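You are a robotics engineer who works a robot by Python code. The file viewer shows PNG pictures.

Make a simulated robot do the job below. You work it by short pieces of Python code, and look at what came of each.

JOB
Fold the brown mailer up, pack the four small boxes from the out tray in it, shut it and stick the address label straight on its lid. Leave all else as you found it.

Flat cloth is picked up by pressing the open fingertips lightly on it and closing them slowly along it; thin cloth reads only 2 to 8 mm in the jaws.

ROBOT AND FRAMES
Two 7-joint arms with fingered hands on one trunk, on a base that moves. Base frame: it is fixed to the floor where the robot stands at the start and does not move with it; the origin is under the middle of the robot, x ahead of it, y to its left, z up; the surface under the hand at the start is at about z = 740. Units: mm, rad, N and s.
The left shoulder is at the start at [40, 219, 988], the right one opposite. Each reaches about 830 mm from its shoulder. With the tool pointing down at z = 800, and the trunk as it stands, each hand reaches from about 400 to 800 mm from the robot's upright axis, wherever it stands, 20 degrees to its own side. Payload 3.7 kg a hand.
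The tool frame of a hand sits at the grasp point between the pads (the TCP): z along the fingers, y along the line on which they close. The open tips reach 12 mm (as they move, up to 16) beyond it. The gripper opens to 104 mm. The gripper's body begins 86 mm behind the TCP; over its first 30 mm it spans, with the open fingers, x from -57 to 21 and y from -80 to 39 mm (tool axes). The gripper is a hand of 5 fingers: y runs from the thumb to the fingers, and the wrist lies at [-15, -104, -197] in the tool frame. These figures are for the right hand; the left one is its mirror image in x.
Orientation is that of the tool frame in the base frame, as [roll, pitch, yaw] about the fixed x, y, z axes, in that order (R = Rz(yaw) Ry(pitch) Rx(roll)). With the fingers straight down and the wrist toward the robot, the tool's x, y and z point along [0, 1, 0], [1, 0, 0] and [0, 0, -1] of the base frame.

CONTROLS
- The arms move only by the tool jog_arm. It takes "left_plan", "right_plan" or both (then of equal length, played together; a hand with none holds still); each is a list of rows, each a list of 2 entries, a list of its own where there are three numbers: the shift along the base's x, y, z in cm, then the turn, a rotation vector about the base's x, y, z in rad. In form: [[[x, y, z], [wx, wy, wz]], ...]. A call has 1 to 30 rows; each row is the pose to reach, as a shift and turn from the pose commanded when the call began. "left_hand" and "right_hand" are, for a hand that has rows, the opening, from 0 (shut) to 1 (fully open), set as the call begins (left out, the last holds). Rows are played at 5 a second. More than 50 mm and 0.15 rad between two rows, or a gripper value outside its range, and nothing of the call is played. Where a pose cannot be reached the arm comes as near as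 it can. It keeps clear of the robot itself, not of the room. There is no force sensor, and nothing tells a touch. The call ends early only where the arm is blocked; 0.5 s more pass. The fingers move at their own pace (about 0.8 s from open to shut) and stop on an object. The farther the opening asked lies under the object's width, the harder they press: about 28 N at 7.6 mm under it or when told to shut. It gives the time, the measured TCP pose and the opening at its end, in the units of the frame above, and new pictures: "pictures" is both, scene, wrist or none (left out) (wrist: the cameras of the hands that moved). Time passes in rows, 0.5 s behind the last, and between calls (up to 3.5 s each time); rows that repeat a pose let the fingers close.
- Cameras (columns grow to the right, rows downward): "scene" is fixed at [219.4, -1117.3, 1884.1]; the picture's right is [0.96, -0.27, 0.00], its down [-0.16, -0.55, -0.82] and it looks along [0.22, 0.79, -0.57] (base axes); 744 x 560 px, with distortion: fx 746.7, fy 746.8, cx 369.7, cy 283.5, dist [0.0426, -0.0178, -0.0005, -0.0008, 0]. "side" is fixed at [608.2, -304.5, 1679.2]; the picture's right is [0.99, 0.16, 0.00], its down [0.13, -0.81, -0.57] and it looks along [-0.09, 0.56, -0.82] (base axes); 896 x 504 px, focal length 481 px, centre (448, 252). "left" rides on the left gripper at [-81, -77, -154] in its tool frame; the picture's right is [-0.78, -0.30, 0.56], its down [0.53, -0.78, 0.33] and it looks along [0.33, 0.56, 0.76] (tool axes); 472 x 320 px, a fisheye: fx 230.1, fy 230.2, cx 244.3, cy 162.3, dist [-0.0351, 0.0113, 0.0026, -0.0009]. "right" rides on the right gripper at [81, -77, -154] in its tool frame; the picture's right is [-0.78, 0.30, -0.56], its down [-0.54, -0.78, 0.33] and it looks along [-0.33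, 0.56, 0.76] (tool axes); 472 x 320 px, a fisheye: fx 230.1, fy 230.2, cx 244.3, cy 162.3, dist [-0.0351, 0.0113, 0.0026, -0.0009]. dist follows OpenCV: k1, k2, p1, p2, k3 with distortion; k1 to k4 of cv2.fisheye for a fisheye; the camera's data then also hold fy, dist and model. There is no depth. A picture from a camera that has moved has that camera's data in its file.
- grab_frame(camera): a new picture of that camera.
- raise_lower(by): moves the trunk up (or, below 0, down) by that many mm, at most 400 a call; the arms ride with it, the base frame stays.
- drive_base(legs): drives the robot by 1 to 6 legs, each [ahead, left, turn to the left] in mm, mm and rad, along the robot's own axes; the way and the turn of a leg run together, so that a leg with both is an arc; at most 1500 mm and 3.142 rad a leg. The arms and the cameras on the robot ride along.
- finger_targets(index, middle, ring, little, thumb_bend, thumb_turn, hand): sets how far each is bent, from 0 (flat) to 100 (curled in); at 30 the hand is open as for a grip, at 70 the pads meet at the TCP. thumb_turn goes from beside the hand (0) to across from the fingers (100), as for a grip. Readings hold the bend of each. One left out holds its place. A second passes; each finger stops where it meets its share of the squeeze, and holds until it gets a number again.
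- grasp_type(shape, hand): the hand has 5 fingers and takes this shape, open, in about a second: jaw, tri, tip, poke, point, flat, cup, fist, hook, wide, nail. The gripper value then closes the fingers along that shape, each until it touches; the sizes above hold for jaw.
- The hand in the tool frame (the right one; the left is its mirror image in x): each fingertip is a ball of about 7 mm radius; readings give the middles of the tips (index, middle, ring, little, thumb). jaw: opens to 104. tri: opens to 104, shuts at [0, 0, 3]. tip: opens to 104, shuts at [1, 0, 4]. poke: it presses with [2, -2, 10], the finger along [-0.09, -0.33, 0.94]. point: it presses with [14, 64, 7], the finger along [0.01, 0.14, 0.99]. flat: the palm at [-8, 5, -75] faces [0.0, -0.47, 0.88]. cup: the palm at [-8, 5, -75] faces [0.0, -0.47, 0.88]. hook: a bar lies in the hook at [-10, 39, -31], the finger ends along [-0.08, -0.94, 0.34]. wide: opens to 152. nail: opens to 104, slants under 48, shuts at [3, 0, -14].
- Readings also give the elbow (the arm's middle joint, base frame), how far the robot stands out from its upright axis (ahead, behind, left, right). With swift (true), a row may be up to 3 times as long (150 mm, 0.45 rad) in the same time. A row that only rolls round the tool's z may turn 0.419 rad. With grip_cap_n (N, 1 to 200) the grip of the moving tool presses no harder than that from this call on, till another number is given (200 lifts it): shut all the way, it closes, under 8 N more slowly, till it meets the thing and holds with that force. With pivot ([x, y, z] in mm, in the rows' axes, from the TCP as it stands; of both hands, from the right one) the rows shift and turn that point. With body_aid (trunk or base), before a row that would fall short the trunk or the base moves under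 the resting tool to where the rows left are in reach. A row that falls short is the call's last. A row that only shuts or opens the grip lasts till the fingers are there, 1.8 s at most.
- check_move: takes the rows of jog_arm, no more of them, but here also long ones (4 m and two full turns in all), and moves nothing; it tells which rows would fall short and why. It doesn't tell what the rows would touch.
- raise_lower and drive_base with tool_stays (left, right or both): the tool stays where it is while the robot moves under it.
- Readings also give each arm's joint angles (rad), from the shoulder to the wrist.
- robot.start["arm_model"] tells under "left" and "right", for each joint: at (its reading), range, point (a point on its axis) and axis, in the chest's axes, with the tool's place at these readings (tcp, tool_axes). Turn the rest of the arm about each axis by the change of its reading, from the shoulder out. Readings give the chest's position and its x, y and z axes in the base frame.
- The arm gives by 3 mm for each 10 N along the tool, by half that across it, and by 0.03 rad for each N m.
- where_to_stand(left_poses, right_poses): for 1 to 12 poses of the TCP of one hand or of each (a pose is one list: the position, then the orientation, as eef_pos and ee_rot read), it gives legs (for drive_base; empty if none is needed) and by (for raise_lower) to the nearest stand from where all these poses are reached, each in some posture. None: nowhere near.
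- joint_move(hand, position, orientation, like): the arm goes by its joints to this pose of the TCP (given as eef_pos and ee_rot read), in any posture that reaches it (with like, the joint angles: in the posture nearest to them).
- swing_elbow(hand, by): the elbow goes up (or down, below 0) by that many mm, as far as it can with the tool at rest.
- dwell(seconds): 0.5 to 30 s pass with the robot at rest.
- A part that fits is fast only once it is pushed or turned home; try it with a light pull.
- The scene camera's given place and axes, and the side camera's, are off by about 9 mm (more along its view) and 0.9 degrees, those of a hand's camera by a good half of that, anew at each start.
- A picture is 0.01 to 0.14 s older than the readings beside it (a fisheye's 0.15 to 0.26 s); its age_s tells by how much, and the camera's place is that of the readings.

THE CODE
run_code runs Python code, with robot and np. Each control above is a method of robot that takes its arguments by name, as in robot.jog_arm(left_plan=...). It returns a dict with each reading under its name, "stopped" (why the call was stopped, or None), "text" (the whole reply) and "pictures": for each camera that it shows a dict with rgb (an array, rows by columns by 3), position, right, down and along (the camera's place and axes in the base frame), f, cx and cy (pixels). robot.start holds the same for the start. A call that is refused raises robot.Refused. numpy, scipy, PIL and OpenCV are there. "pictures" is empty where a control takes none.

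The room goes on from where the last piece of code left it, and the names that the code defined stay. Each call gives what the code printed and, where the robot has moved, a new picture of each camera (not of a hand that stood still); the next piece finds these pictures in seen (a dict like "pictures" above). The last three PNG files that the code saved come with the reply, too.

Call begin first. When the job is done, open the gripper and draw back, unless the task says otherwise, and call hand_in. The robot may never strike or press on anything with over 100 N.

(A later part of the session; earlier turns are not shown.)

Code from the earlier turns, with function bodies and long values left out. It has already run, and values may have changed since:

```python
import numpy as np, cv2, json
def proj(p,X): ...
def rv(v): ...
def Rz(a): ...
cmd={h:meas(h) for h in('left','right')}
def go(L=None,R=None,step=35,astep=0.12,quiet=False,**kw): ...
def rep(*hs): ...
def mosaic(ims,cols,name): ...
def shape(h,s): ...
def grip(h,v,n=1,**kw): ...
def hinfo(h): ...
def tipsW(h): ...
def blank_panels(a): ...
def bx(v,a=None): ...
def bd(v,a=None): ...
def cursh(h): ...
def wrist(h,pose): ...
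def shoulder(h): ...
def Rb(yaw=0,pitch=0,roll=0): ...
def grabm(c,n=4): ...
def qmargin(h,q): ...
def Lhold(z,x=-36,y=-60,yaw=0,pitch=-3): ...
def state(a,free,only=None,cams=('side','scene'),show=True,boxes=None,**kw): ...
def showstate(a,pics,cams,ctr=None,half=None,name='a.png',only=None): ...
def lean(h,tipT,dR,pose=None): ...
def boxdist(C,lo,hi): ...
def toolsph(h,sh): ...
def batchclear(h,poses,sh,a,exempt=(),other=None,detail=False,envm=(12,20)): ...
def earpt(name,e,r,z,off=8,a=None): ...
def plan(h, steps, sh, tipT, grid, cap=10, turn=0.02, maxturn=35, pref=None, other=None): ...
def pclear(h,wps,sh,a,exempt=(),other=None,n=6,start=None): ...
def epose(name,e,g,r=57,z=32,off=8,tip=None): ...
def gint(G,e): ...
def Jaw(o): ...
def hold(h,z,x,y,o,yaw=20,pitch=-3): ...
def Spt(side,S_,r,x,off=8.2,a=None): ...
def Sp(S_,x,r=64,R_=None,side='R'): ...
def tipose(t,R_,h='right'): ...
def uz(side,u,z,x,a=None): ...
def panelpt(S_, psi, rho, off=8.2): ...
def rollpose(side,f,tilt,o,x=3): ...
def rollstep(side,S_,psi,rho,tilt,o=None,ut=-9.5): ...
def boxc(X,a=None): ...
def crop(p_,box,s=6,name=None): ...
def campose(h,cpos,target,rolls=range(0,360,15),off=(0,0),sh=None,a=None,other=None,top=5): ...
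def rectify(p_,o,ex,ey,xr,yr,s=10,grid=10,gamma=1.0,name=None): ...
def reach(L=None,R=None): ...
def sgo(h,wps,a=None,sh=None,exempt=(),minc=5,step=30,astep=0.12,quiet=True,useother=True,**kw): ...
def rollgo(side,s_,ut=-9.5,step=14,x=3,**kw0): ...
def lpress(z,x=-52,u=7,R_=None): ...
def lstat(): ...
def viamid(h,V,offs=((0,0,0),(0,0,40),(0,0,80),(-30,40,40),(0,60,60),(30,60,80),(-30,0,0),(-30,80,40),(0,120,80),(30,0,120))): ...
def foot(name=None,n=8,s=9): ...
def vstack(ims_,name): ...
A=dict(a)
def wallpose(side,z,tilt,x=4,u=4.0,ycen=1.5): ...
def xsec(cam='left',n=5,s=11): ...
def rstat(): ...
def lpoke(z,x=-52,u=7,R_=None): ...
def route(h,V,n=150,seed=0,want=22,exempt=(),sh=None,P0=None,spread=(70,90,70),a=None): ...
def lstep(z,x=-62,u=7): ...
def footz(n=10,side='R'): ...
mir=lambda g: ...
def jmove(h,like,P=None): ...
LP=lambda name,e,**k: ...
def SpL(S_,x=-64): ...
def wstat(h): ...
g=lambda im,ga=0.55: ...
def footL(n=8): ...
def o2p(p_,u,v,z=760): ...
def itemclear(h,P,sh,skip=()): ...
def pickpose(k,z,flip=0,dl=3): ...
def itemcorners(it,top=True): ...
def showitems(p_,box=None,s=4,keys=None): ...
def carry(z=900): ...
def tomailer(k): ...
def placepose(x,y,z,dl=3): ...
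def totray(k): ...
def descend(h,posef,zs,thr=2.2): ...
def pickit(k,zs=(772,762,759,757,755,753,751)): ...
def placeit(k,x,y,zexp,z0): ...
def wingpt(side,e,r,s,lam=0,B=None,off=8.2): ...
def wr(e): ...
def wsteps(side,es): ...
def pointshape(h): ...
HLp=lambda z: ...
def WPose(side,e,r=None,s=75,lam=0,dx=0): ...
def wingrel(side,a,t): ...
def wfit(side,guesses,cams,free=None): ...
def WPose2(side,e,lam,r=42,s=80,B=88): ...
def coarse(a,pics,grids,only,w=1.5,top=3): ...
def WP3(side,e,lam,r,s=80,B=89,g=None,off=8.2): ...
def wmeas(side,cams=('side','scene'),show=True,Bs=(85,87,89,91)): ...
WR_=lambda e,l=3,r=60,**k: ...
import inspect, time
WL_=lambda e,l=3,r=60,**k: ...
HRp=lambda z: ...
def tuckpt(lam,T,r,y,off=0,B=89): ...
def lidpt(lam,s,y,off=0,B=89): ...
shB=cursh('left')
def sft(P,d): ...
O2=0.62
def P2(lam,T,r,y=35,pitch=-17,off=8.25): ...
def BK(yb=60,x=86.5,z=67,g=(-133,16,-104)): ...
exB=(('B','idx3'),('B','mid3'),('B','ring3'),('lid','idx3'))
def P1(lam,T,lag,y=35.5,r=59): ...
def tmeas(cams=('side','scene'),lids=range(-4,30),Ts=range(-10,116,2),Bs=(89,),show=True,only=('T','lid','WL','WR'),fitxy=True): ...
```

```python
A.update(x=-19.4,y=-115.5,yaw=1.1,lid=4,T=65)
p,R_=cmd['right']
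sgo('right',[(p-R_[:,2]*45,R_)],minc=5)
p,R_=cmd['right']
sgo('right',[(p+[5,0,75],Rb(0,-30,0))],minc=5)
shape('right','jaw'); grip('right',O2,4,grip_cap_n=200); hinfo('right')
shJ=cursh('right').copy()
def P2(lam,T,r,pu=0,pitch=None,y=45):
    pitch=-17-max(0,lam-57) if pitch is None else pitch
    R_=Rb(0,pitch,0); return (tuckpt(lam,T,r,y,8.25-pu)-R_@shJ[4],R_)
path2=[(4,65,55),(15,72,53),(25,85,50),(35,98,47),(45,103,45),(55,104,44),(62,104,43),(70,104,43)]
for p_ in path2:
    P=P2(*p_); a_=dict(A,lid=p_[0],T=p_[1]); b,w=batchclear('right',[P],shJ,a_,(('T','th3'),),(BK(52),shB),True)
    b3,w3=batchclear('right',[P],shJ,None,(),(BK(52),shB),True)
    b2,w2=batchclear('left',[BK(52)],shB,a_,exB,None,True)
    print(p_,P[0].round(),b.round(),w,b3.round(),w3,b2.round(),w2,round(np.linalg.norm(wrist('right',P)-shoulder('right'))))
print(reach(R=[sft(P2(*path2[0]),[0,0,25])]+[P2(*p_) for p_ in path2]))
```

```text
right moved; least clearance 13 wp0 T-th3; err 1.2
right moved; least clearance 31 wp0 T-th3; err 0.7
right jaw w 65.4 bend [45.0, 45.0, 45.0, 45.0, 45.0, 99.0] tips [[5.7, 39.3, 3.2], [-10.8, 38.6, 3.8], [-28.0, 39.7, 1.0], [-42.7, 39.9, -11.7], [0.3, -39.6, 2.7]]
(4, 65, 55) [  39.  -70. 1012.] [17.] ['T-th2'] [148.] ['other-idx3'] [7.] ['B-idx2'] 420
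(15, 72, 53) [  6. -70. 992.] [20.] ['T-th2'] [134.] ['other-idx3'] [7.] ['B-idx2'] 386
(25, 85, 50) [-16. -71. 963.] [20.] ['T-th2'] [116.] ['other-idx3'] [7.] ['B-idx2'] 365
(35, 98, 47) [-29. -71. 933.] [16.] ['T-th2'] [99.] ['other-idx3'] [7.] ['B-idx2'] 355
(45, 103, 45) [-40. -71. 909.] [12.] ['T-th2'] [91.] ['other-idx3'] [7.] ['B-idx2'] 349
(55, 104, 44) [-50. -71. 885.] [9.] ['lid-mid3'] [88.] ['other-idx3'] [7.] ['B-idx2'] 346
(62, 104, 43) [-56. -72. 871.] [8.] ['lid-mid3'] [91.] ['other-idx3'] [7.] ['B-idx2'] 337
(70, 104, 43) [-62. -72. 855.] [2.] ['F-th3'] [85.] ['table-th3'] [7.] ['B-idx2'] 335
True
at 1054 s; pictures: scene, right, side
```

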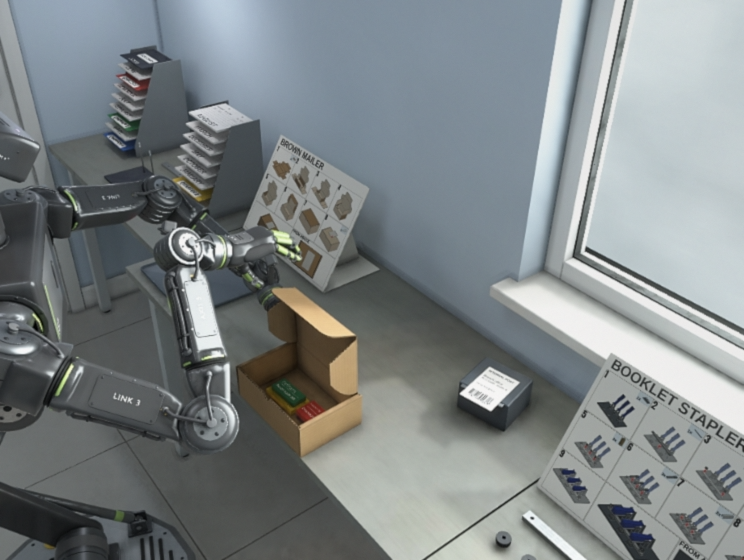

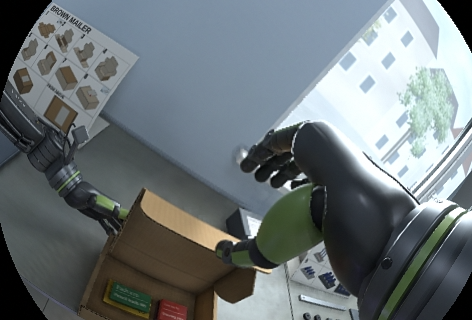

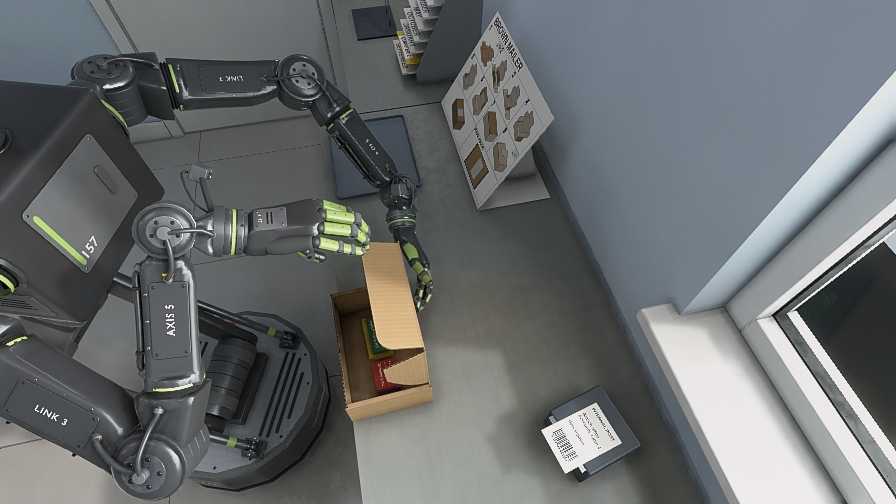

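```python
go(L=[BK(59,x=90),BK(52,x=90),BK(52,x=85.5)],step=5,quiet=True)
print((tipsW('left')@np.eye(3)-bx([0,0,0])).round(1)[:3])
sgo('right',[sft(P2(*path2[0]),[0,0,25]),sft(P2(*path2[0]),[0,0,3])],minc=1,step=15)
go(R=[P2(4,65,55),P2(9,68,54,0.5),P2(15,73,53,1),P2(25,85,50,2)],step=5,astep=0.04,quiet=True)
rep('right','left'); hinfo('right'); hinfo('left')
def thumbrel(a):
    Tp=blank_panels(a)['T']; o=(Tp[0]+Tp[1])/2; u=(Tp[4]+Tp[5])/2-o; u/=np.linalg.norm(u); v=Tp[1]-Tp[0]; v/=np.linalg.norm(v); n=np.cross(v,u)
    t=tipsW('right')[4]-o; e=(Tp[4]+Tp[5])/2
    eb=Rz(-a['yaw'])@(e-[a['x'],a['y'],741]); 
    print('thumb r,y,off',np.round([t@u,t@v,t@n],1),'tuck tip box x,z',eb[[0,2]].round(1))
a=tmeas(cams=('side','scene','right','left'),lids=range(10,40),Ts=range(60,110)); thumbrel(a)
```

```text
[[83.5 52.7 67.3]
 [84.8 56.6 51. ]
 [87.6 64.9 37.7]]
right moved; least clearance 2 wp1 T-th3; err 1.7
right pos [-14.32 -70.43 961.4 ] err [0.91 0.28 0.35] rerr [0.17 0.07 0.13] w 63.7 q [0.92, 0.31, -0.91, 2.0, 0.37, -1.5, 0.75] elb [-331. -288.  966.]
left pos [ 22.1  -24.34 817.2 ] err [-1.22 -0.54  0.21] rerr [ 0.05  0.06 -0.18] w 45.0 q [1.32, 0.6, -2.08, 1.15, 0.35, 0.67, 2.52] elb [ -84.  354. 1068.]
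right jaw w 63.7 bend [45.0, 45.0, 45.0, 45.0, 47.0, 99.0] tips [[5.7, 39.3, 3.2], [-10.8, 38.6, 3.8], [-28.0, 39.7, 1.0], [-43.3, 41.6, -11.7], [1.4, -40.7, 3.4]]
left fingers w 45.0 bend [31.0, 30.0, 30.0, 32.0, 33.0, 18.0] tips [[-5.4, 56.9, 2.9], [11.2, 59.4, 3.8], [26.6, 59.7, -0.3], [47.3, 55.2, -17.9], [-40.4, 56.5, -46.2]]
[(np.float32(0.399), (89, 24)), (np.float32(0.391), (89, 25))]
[(np.float32(0.468), (90,)), (np.float32(0.466), (91,)), (np.float32(0.464), (89,))]
{'x': -18.7, 'y': -114.3, 'yaw': 1.5, 'B': 89.0, 'lid': 24.0, 'T': 90.0}
thumb r,y,off [52.6 45.4  9.3] tuck tip box x,z [-47.6 188.7]
at 1061 s; pictures: scene, right, left, side, a.png
```

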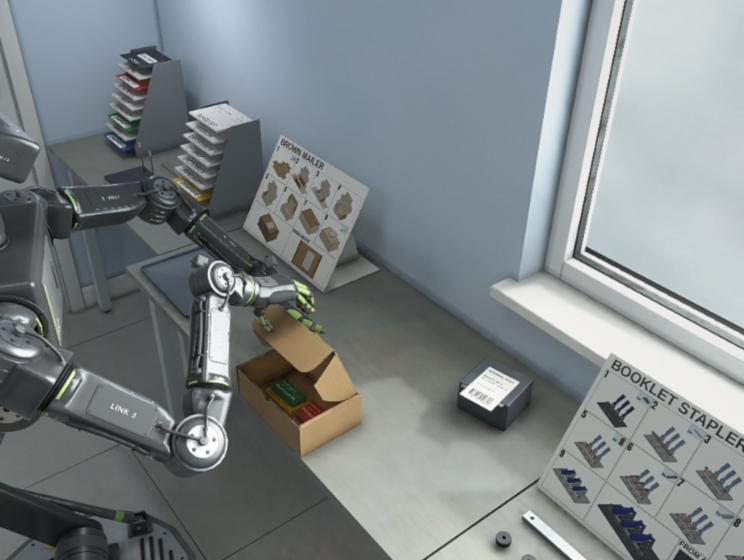

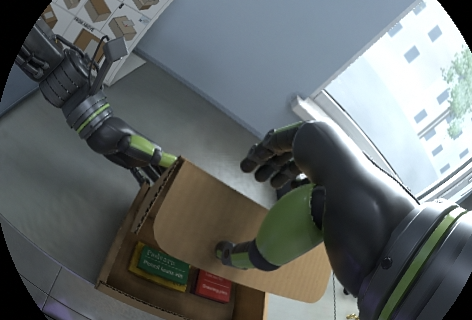

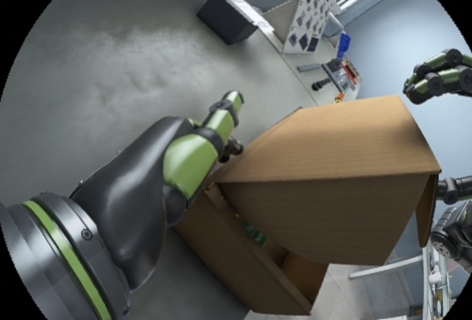

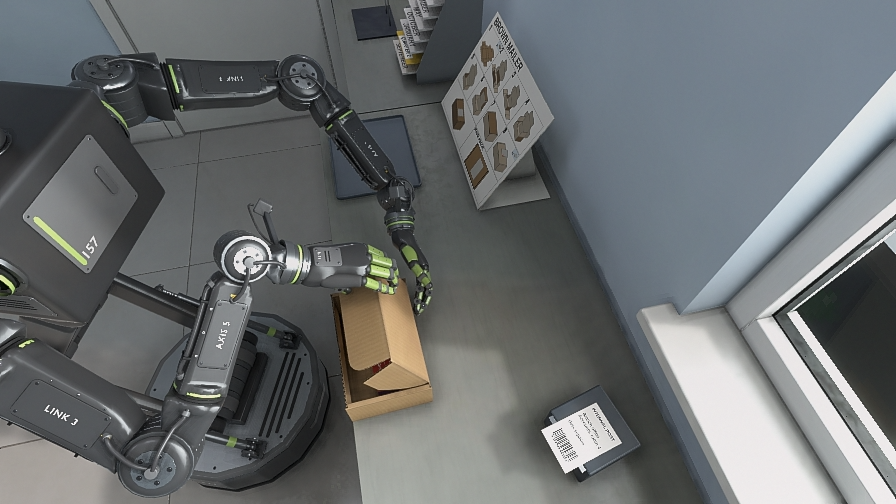

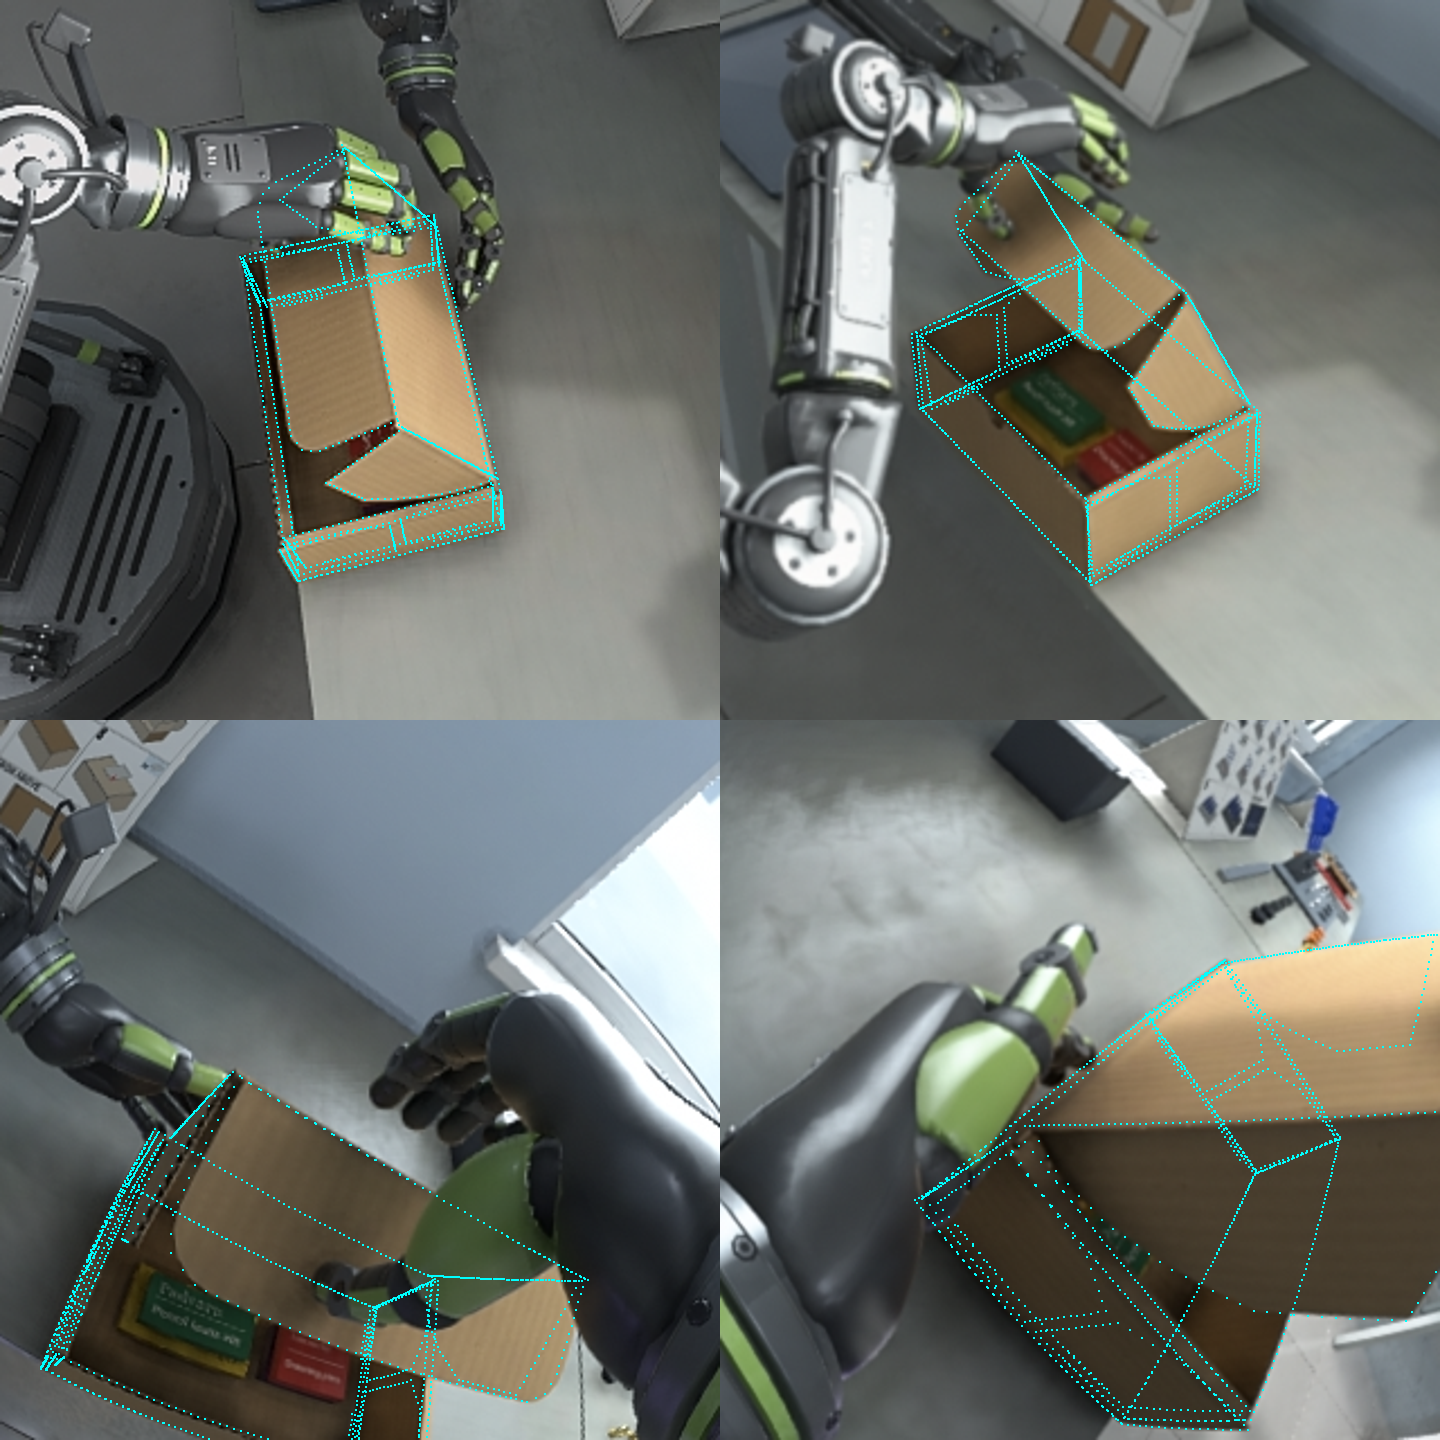

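```python
go(R=[P2(35,94,48,1.5),P2(45,99,46,1.5)],step=5,astep=0.04,quiet=True)
rep('right','left'); hinfo('right'); hinfo('left')
a=tmeas(cams=('side','scene','right','left'),lids=range(30,60),Ts=range(80,115)); thumbrel(a)
```

```text
right pos [-42.4  -70.47 910.6 ] err [-0.37  0.76  0.89] rerr [0.17 0.24 0.13] w 66.8 q [0.77, 0.38, -0.96, 2.08, 0.26, -1.44, 0.79] elb [-367. -293.  940.]
left pos [ 21.   -24.11 816.8 ] err [-2.31 -0.31 -0.19] rerr [ 0.05  0.06 -0.18] w 45.0 q [1.32, 0.6, -2.08, 1.15, 0.35, 0.67, 2.52] elb [ -84.  354. 1068.]
right jaw w 66.8 bend [45.0, 45.0, 45.0, 45.0, 44.0, 99.0] tips [[5.7, 39.3, 3.2], [-10.8, 38.6, 3.8], [-28.0, 39.7, 1.0], [-43.3, 41.6, -11.7], [0.2, -41.1, 2.2]]
left fingers w 45.0 bend [31.0, 30.0, 30.0, 32.0, 33.0, 18.0] tips [[-5.4, 56.9, 2.9], [11.2, 59.4, 3.8], [26.6, 59.7, -0.3], [47.3, 55.2, -17.9], [-40.4, 56.5, -46.2]]
[(np.float32(0.388), (89, 44)), (np.float32(0.367), (89, 45))]
[(np.float32(0.394), (100,)), (np.float32(0.392), (101,)), (np.float32(0.389), (99,))]
{'x': -19.7, 'y': -114.9, 'yaw': 1.7, 'B': 89.0, 'lid': 44.0, 'T': 100.0}
thumb r,y,off [48.4 45.7  8.8] tuck tip box x,z [-67.9 130.6]
at 1065 s; pictures: scene, right, side, a.png
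```

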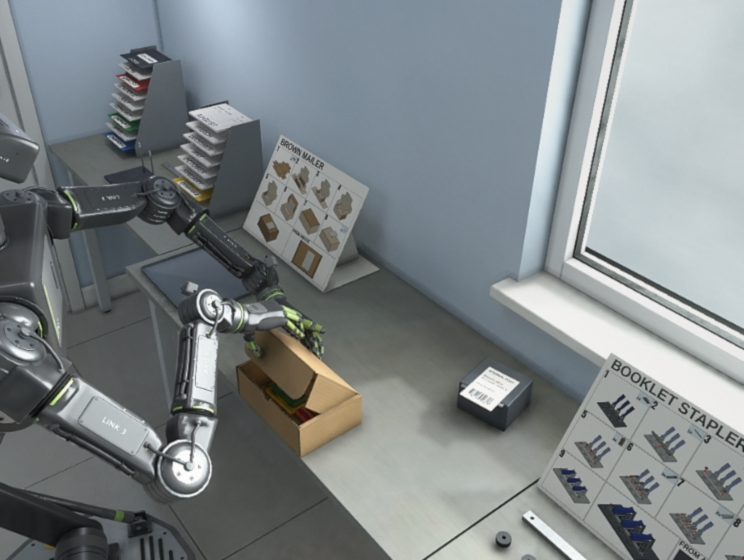

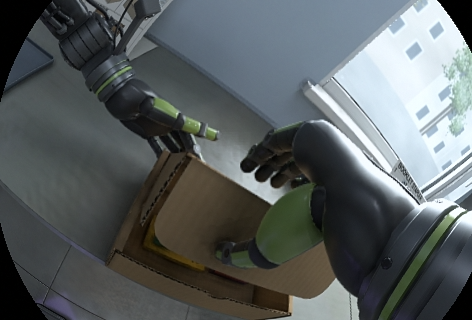

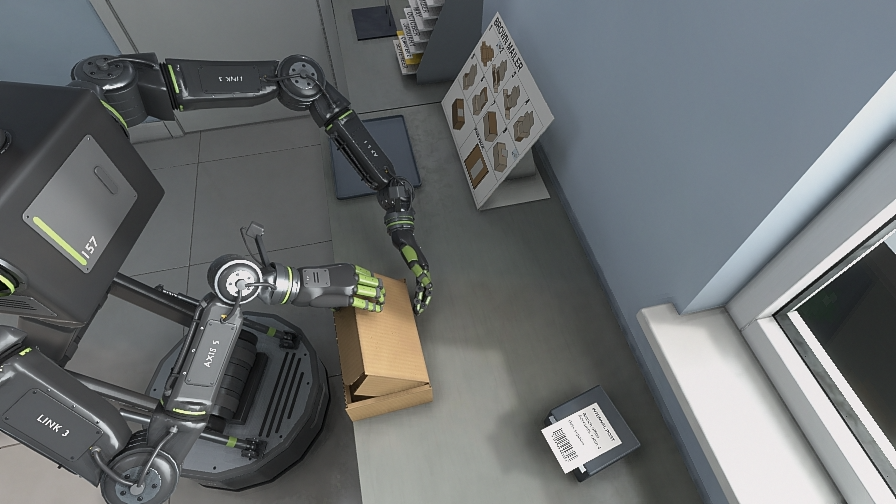

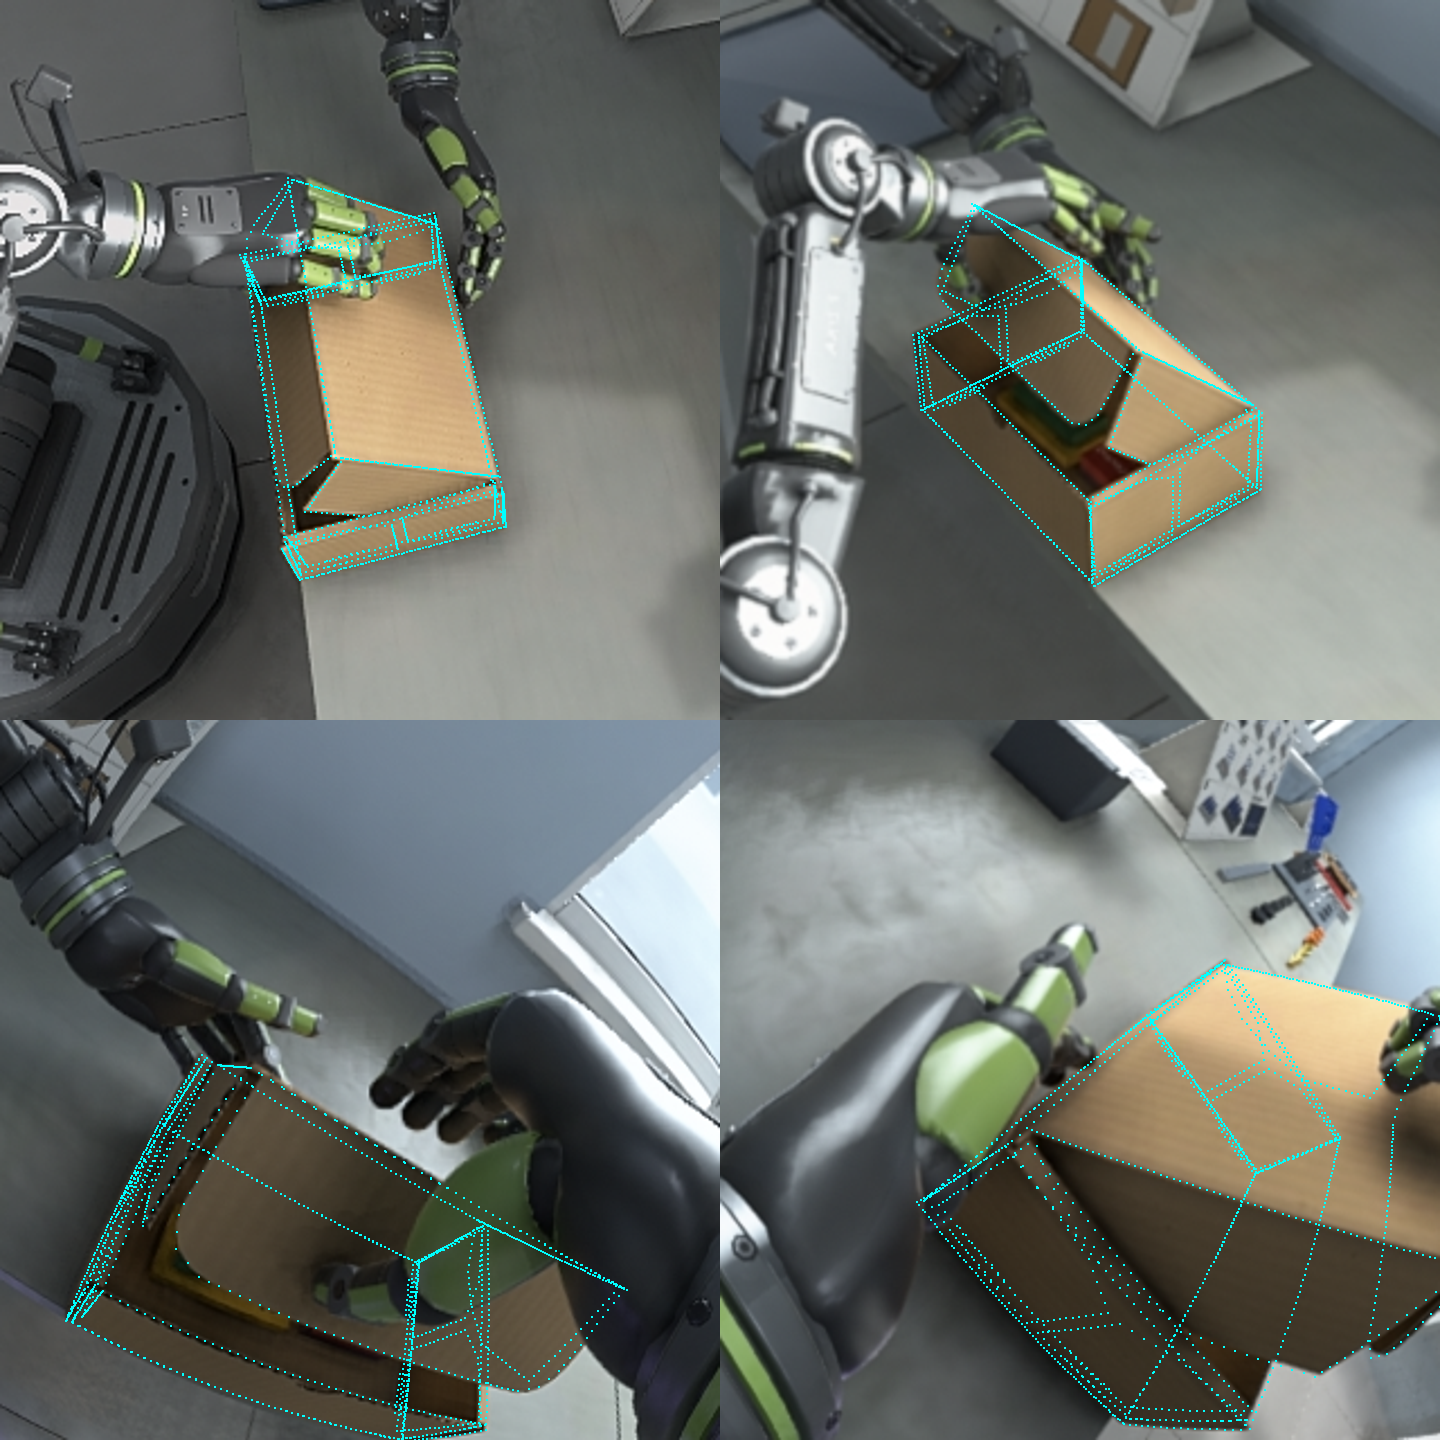

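```python
go(R=[P2(52,102,46,1.5),P2(58.5,104,46,2)],step=4,astep=0.04,quiet=True)
rep('right','left'); hinfo('right')
a=tmeas(cams=('side','scene','right','left'),lids=range(45,70),Ts=range(90,116)); thumbrel(a)
pics=[grabm(c) for c in ('side','scene','right')]
a=coarse(a,pics,{'F':list(range(82,96))},['F'],top=3)
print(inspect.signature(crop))
```

```text
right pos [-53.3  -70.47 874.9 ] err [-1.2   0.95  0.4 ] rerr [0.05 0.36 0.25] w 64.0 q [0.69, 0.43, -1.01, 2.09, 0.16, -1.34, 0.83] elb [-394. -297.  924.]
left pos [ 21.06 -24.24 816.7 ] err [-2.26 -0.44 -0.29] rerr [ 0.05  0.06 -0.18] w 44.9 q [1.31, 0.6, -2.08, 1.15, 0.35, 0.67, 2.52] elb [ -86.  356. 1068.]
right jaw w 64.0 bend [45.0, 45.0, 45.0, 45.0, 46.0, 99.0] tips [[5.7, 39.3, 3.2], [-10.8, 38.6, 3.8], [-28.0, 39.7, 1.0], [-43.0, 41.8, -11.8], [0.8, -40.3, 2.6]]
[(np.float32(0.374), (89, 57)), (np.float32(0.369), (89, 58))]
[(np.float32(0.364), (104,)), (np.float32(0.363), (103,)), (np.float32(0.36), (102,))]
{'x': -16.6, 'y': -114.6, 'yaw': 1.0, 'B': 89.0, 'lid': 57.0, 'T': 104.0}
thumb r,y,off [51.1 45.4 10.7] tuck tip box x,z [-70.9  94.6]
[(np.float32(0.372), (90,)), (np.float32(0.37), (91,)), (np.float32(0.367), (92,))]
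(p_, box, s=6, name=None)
at 1067 s; pictures: scene, right, side, a.png
```

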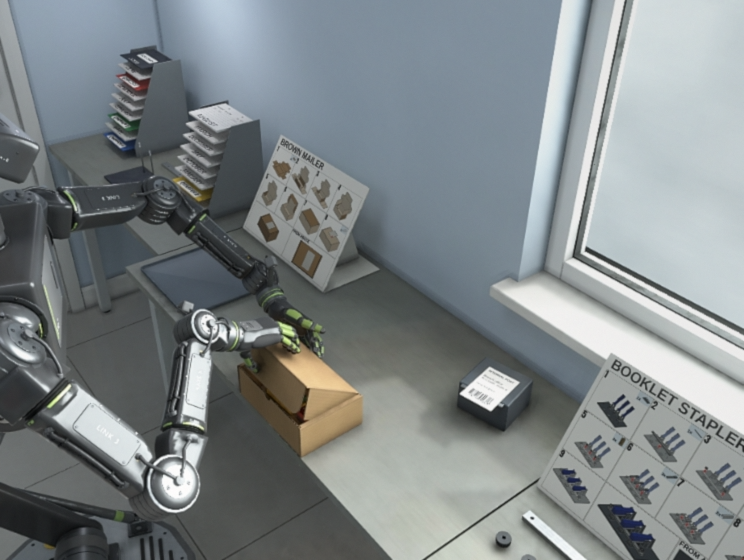

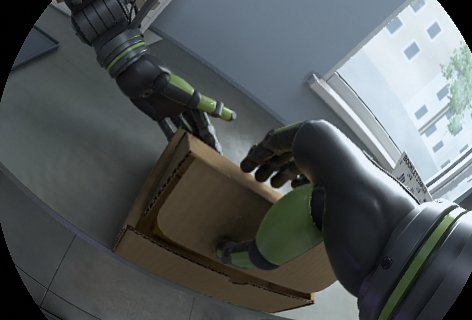

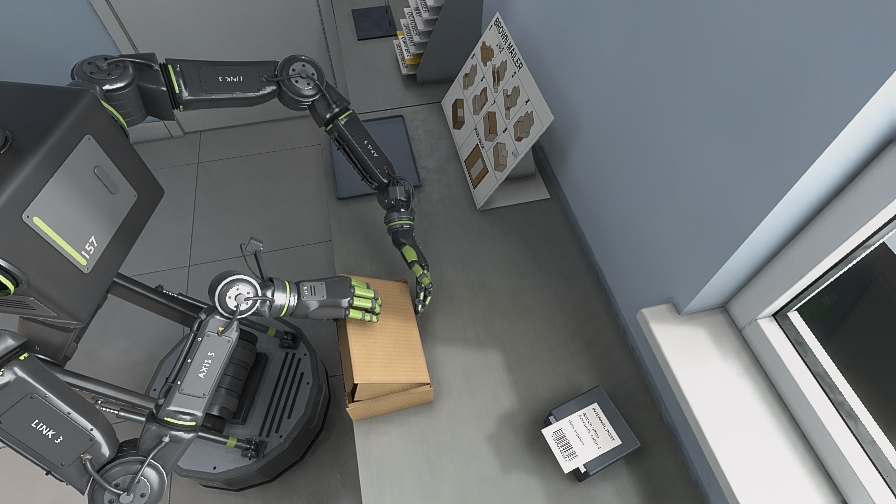

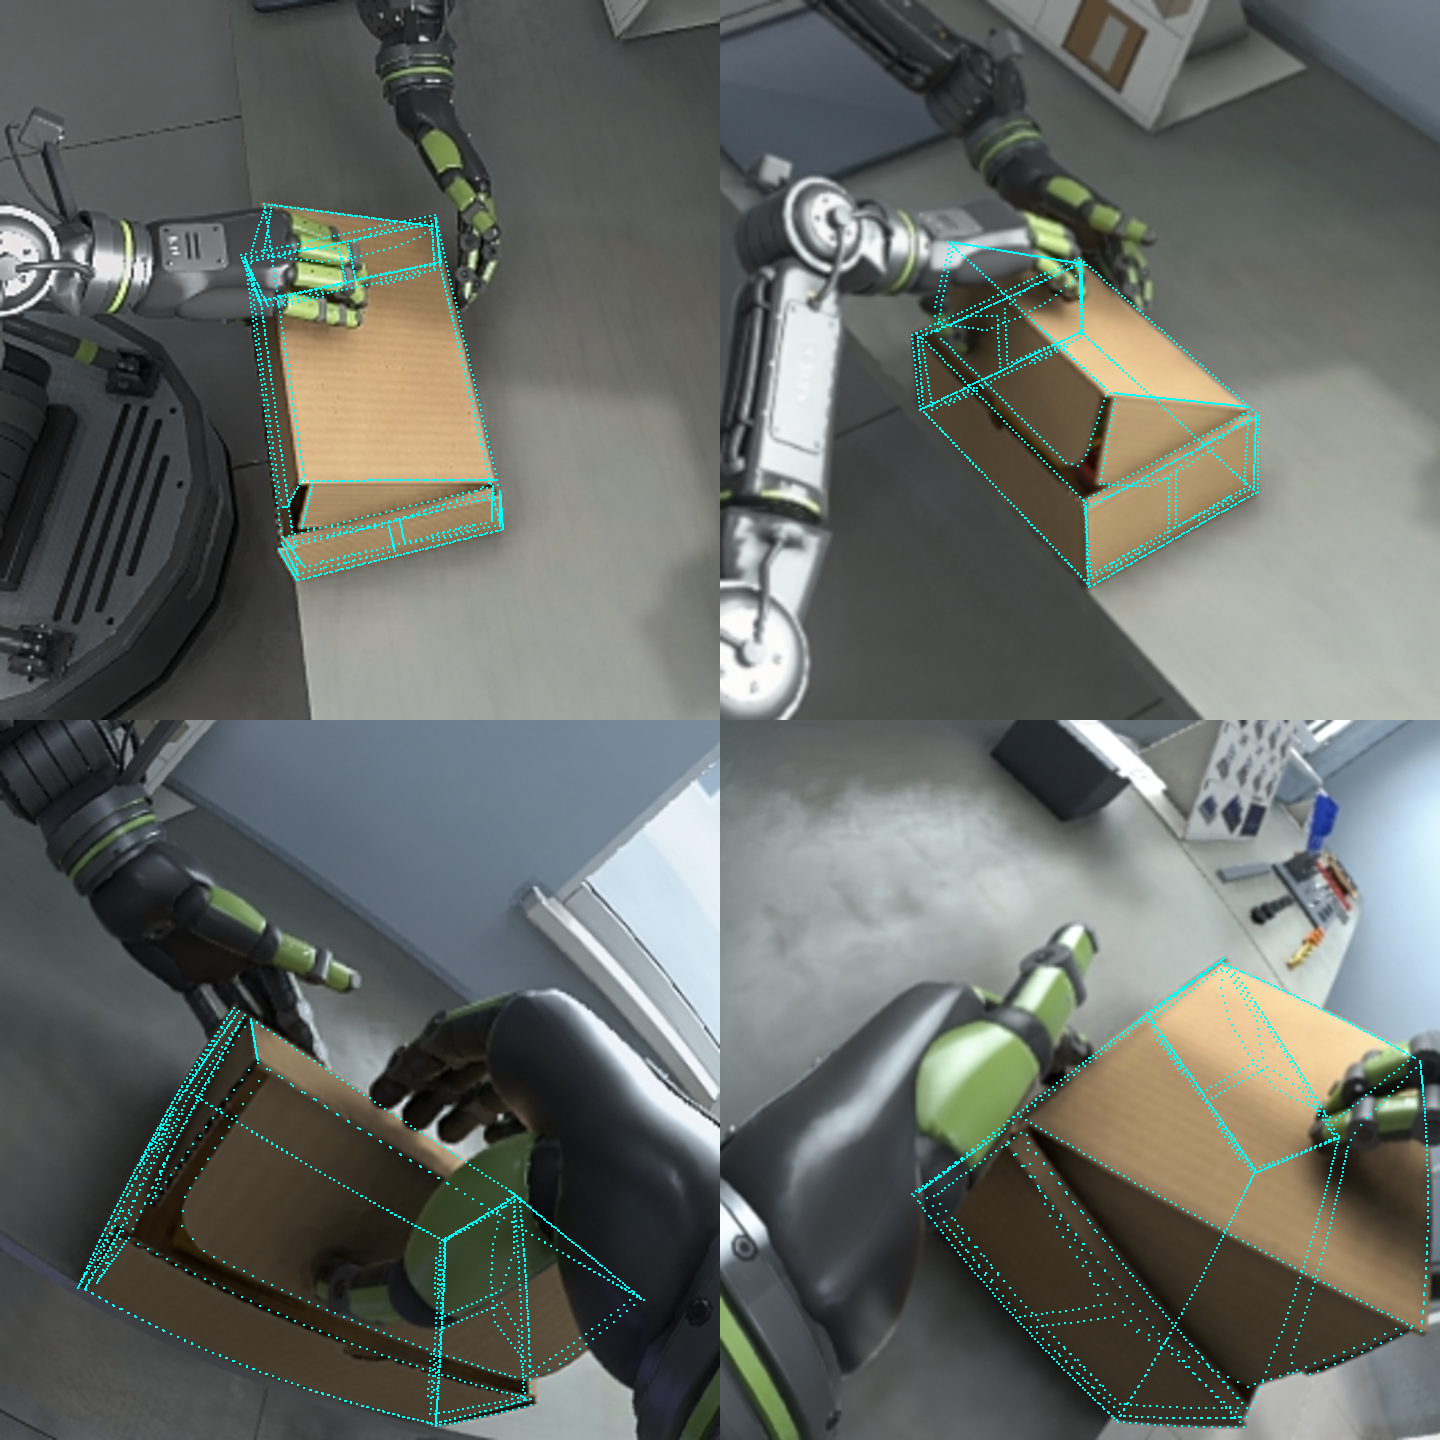

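```python
def thumbmove(d,dp):
    P=lean('right',shJ[4],rv(np.radians(dp)*bd([0,1,0]))); return (P[0]+bd(d),P[1])
go(R=[thumbmove([-1,0,-19],-7)],step=3,astep=0.03,quiet=True)
rep('right','left'); hinfo('right')
a=tmeas(cams=('side','scene','right','left'),lids=range(52,75),Ts=range(90,116),show=False); thumbrel(a)
pics=[grabm(c) for c in ('side','scene','right')]
def around(p,X,w,h,s):
    u=proj(p,np.array([X]))[0]; x0=int(u[0]-w/2); y0=int(u[1]-h/2); return crop(p,(x0,y0,x0+w,y0+h),s)
mosaic([around(pics[0],bx([-30,0,80]),140,140,5),around(pics[1],bx([-30,0,80]),140,140,5),around(pics[2],bx([-70,20,90]),234,234,3)],3,'a.png')
```

```text
right pos [-57.46 -71.15 860.2 ] err [-2.25  0.33  0.34] rerr [-0.12  0.2   0.07] w 64.2 q [0.58, 0.47, -1.03, 2.11, -0.03, -1.19, 0.88] elb [-424. -299.  903.]
left pos [ 22.69 -25.01 818.2 ] err [-0.63 -1.21  1.21] rerr [-0.01 -0.09  0.19] w 44.9 q [1.31, 0.6, -2.08, 1.15, 0.35, 0.67, 2.52] elb [ -85.  356. 1067.]
right jaw w 64.2 bend [45.0, 45.0, 45.0, 45.0, 46.0, 99.0] tips [[5.7, 39.3, 3.2], [-10.8, 38.6, 3.8], [-28.0, 39.7, 1.0], [-43.0, 41.8, -11.8], [0.2, -40.1, 4.3]]
[(np.float32(0.382), (89, 64)), (np.float32(0.379), (89, 63))]
[(np.float32(0.374), (107,)), (np.float32(0.369), (108,)), (np.float32(0.364), (106,))]
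{'x': -17.0, 'y': -115.8, 'yaw': 1.3, 'B': 89.0, 'lid': 64.0, 'T': 107.0}
thumb r,y,off [51.9 45.8  9.9] tuck tip box x,z [-67.8  75.6]
at 1068 s; pictures: scene, right, side
```

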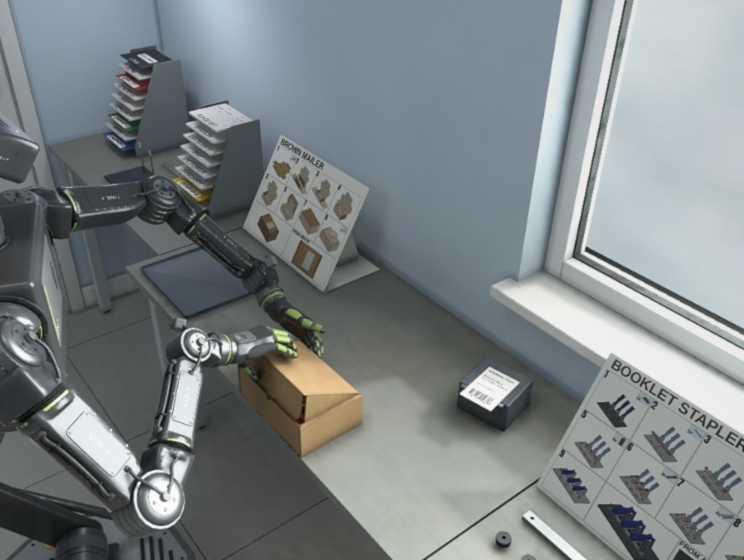

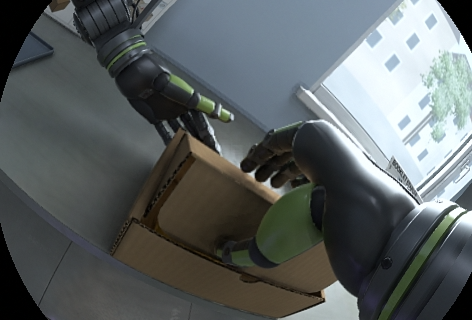

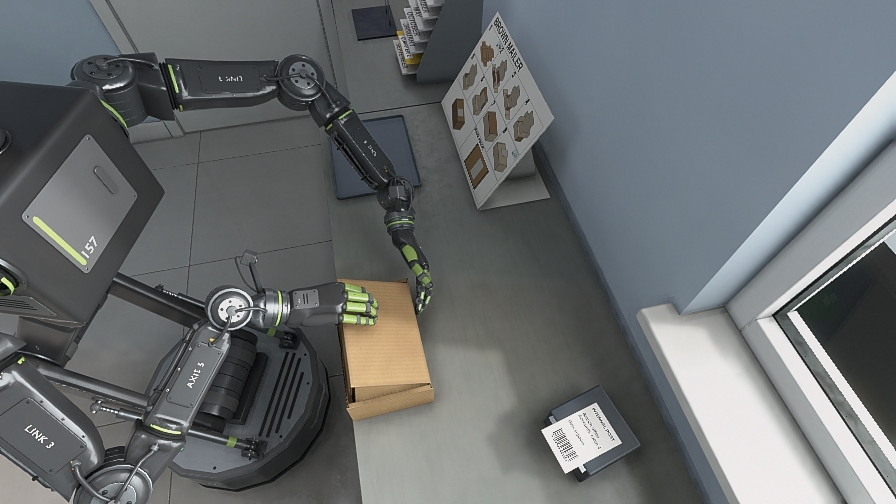

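```python
A2=dict(a); A.update(x=-17.0,y=-115.3,yaw=1.2)
def tipsB(h): return ((tipsW(h)-[A['x'],A['y'],741])@Rz(A['yaw'])).round(1)
def lidrel(a,t):
    Lp=blank_panels(a)['lid']; o=(Lp[0]+Lp[1])/2; u=(Lp[2]+Lp[3])/2-o; u/=np.linalg.norm(u); v=Lp[1]-Lp[0]; v/=np.linalg.norm(v); n=np.cross(v,u)
    return np.c_[(t-o)@u,(t-o)@v,(t-o)@n].round(1)
print(tipsB('right')); print(lidrel(a,tipsW('right')))
go(R=[thumbmove([-2,0,-7],2)],step=3,astep=0.03,quiet=True)
rep('right'); print(tipsB('right'))
a=tmeas(cams=('side','scene','right','left'),lids=range(55,78),Ts=range(90,116),show=True); thumbrel(a); print(lidrel(a,tipsW('right')))
```

```text
[[ -2.6  50.7 133.1]
 [ -3.   34.2 132.3]
 [ -3.2  17.  135.3]
 [ -6.8   2.  147.8]
 [-73.9  45.2  98.2]]
[[ 96.1  51.2  11. ]
 [ 96.1  34.7  10.1]
 [ 97.7  17.5  12.7]
 [106.5   2.5  22.2]
 [143.8  45.8 -52.5]]
right pos [-57.44 -70.83 851.1 ] err [-0.89  0.67 -0.54] rerr [0.12 0.09 0.19] w 65.9 q [0.58, 0.46, -1.03, 2.09, -0.01, -1.2, 0.88] elb [-420. -300.  907.]
[[ -2.2  51.  122.8]
 [ -2.5  34.5 121.9]
 [ -2.6  17.3 124.9]
 [ -5.8   2.3 137.5]
 [-76.4  45.8  91.4]]
[(np.float32(0.364), (89, 67)), (np.float32(0.357), (89, 68))]
[(np.float32(0.335), (105,)), (np.float32(0.335), (104,)), (np.float32(0.327), (106,))]
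{'x': -15.7, 'y': -114.4, 'yaw': 1.1, 'B': 89.0, 'lid': 67.0, 'T': 105.0}
thumb r,y,off [51.5 44.8 11.4] tuck tip box x,z [-69.9  68.3]
[[ 92.1  50.2   6.2]
 [ 92.1  33.7   5.2]
 [ 93.4  16.5   7.9]
 [101.3   1.5  18.1]
 [147.2  44.8 -52.7]]
at 1070 s; pictures: scene, right, side, a.png
```

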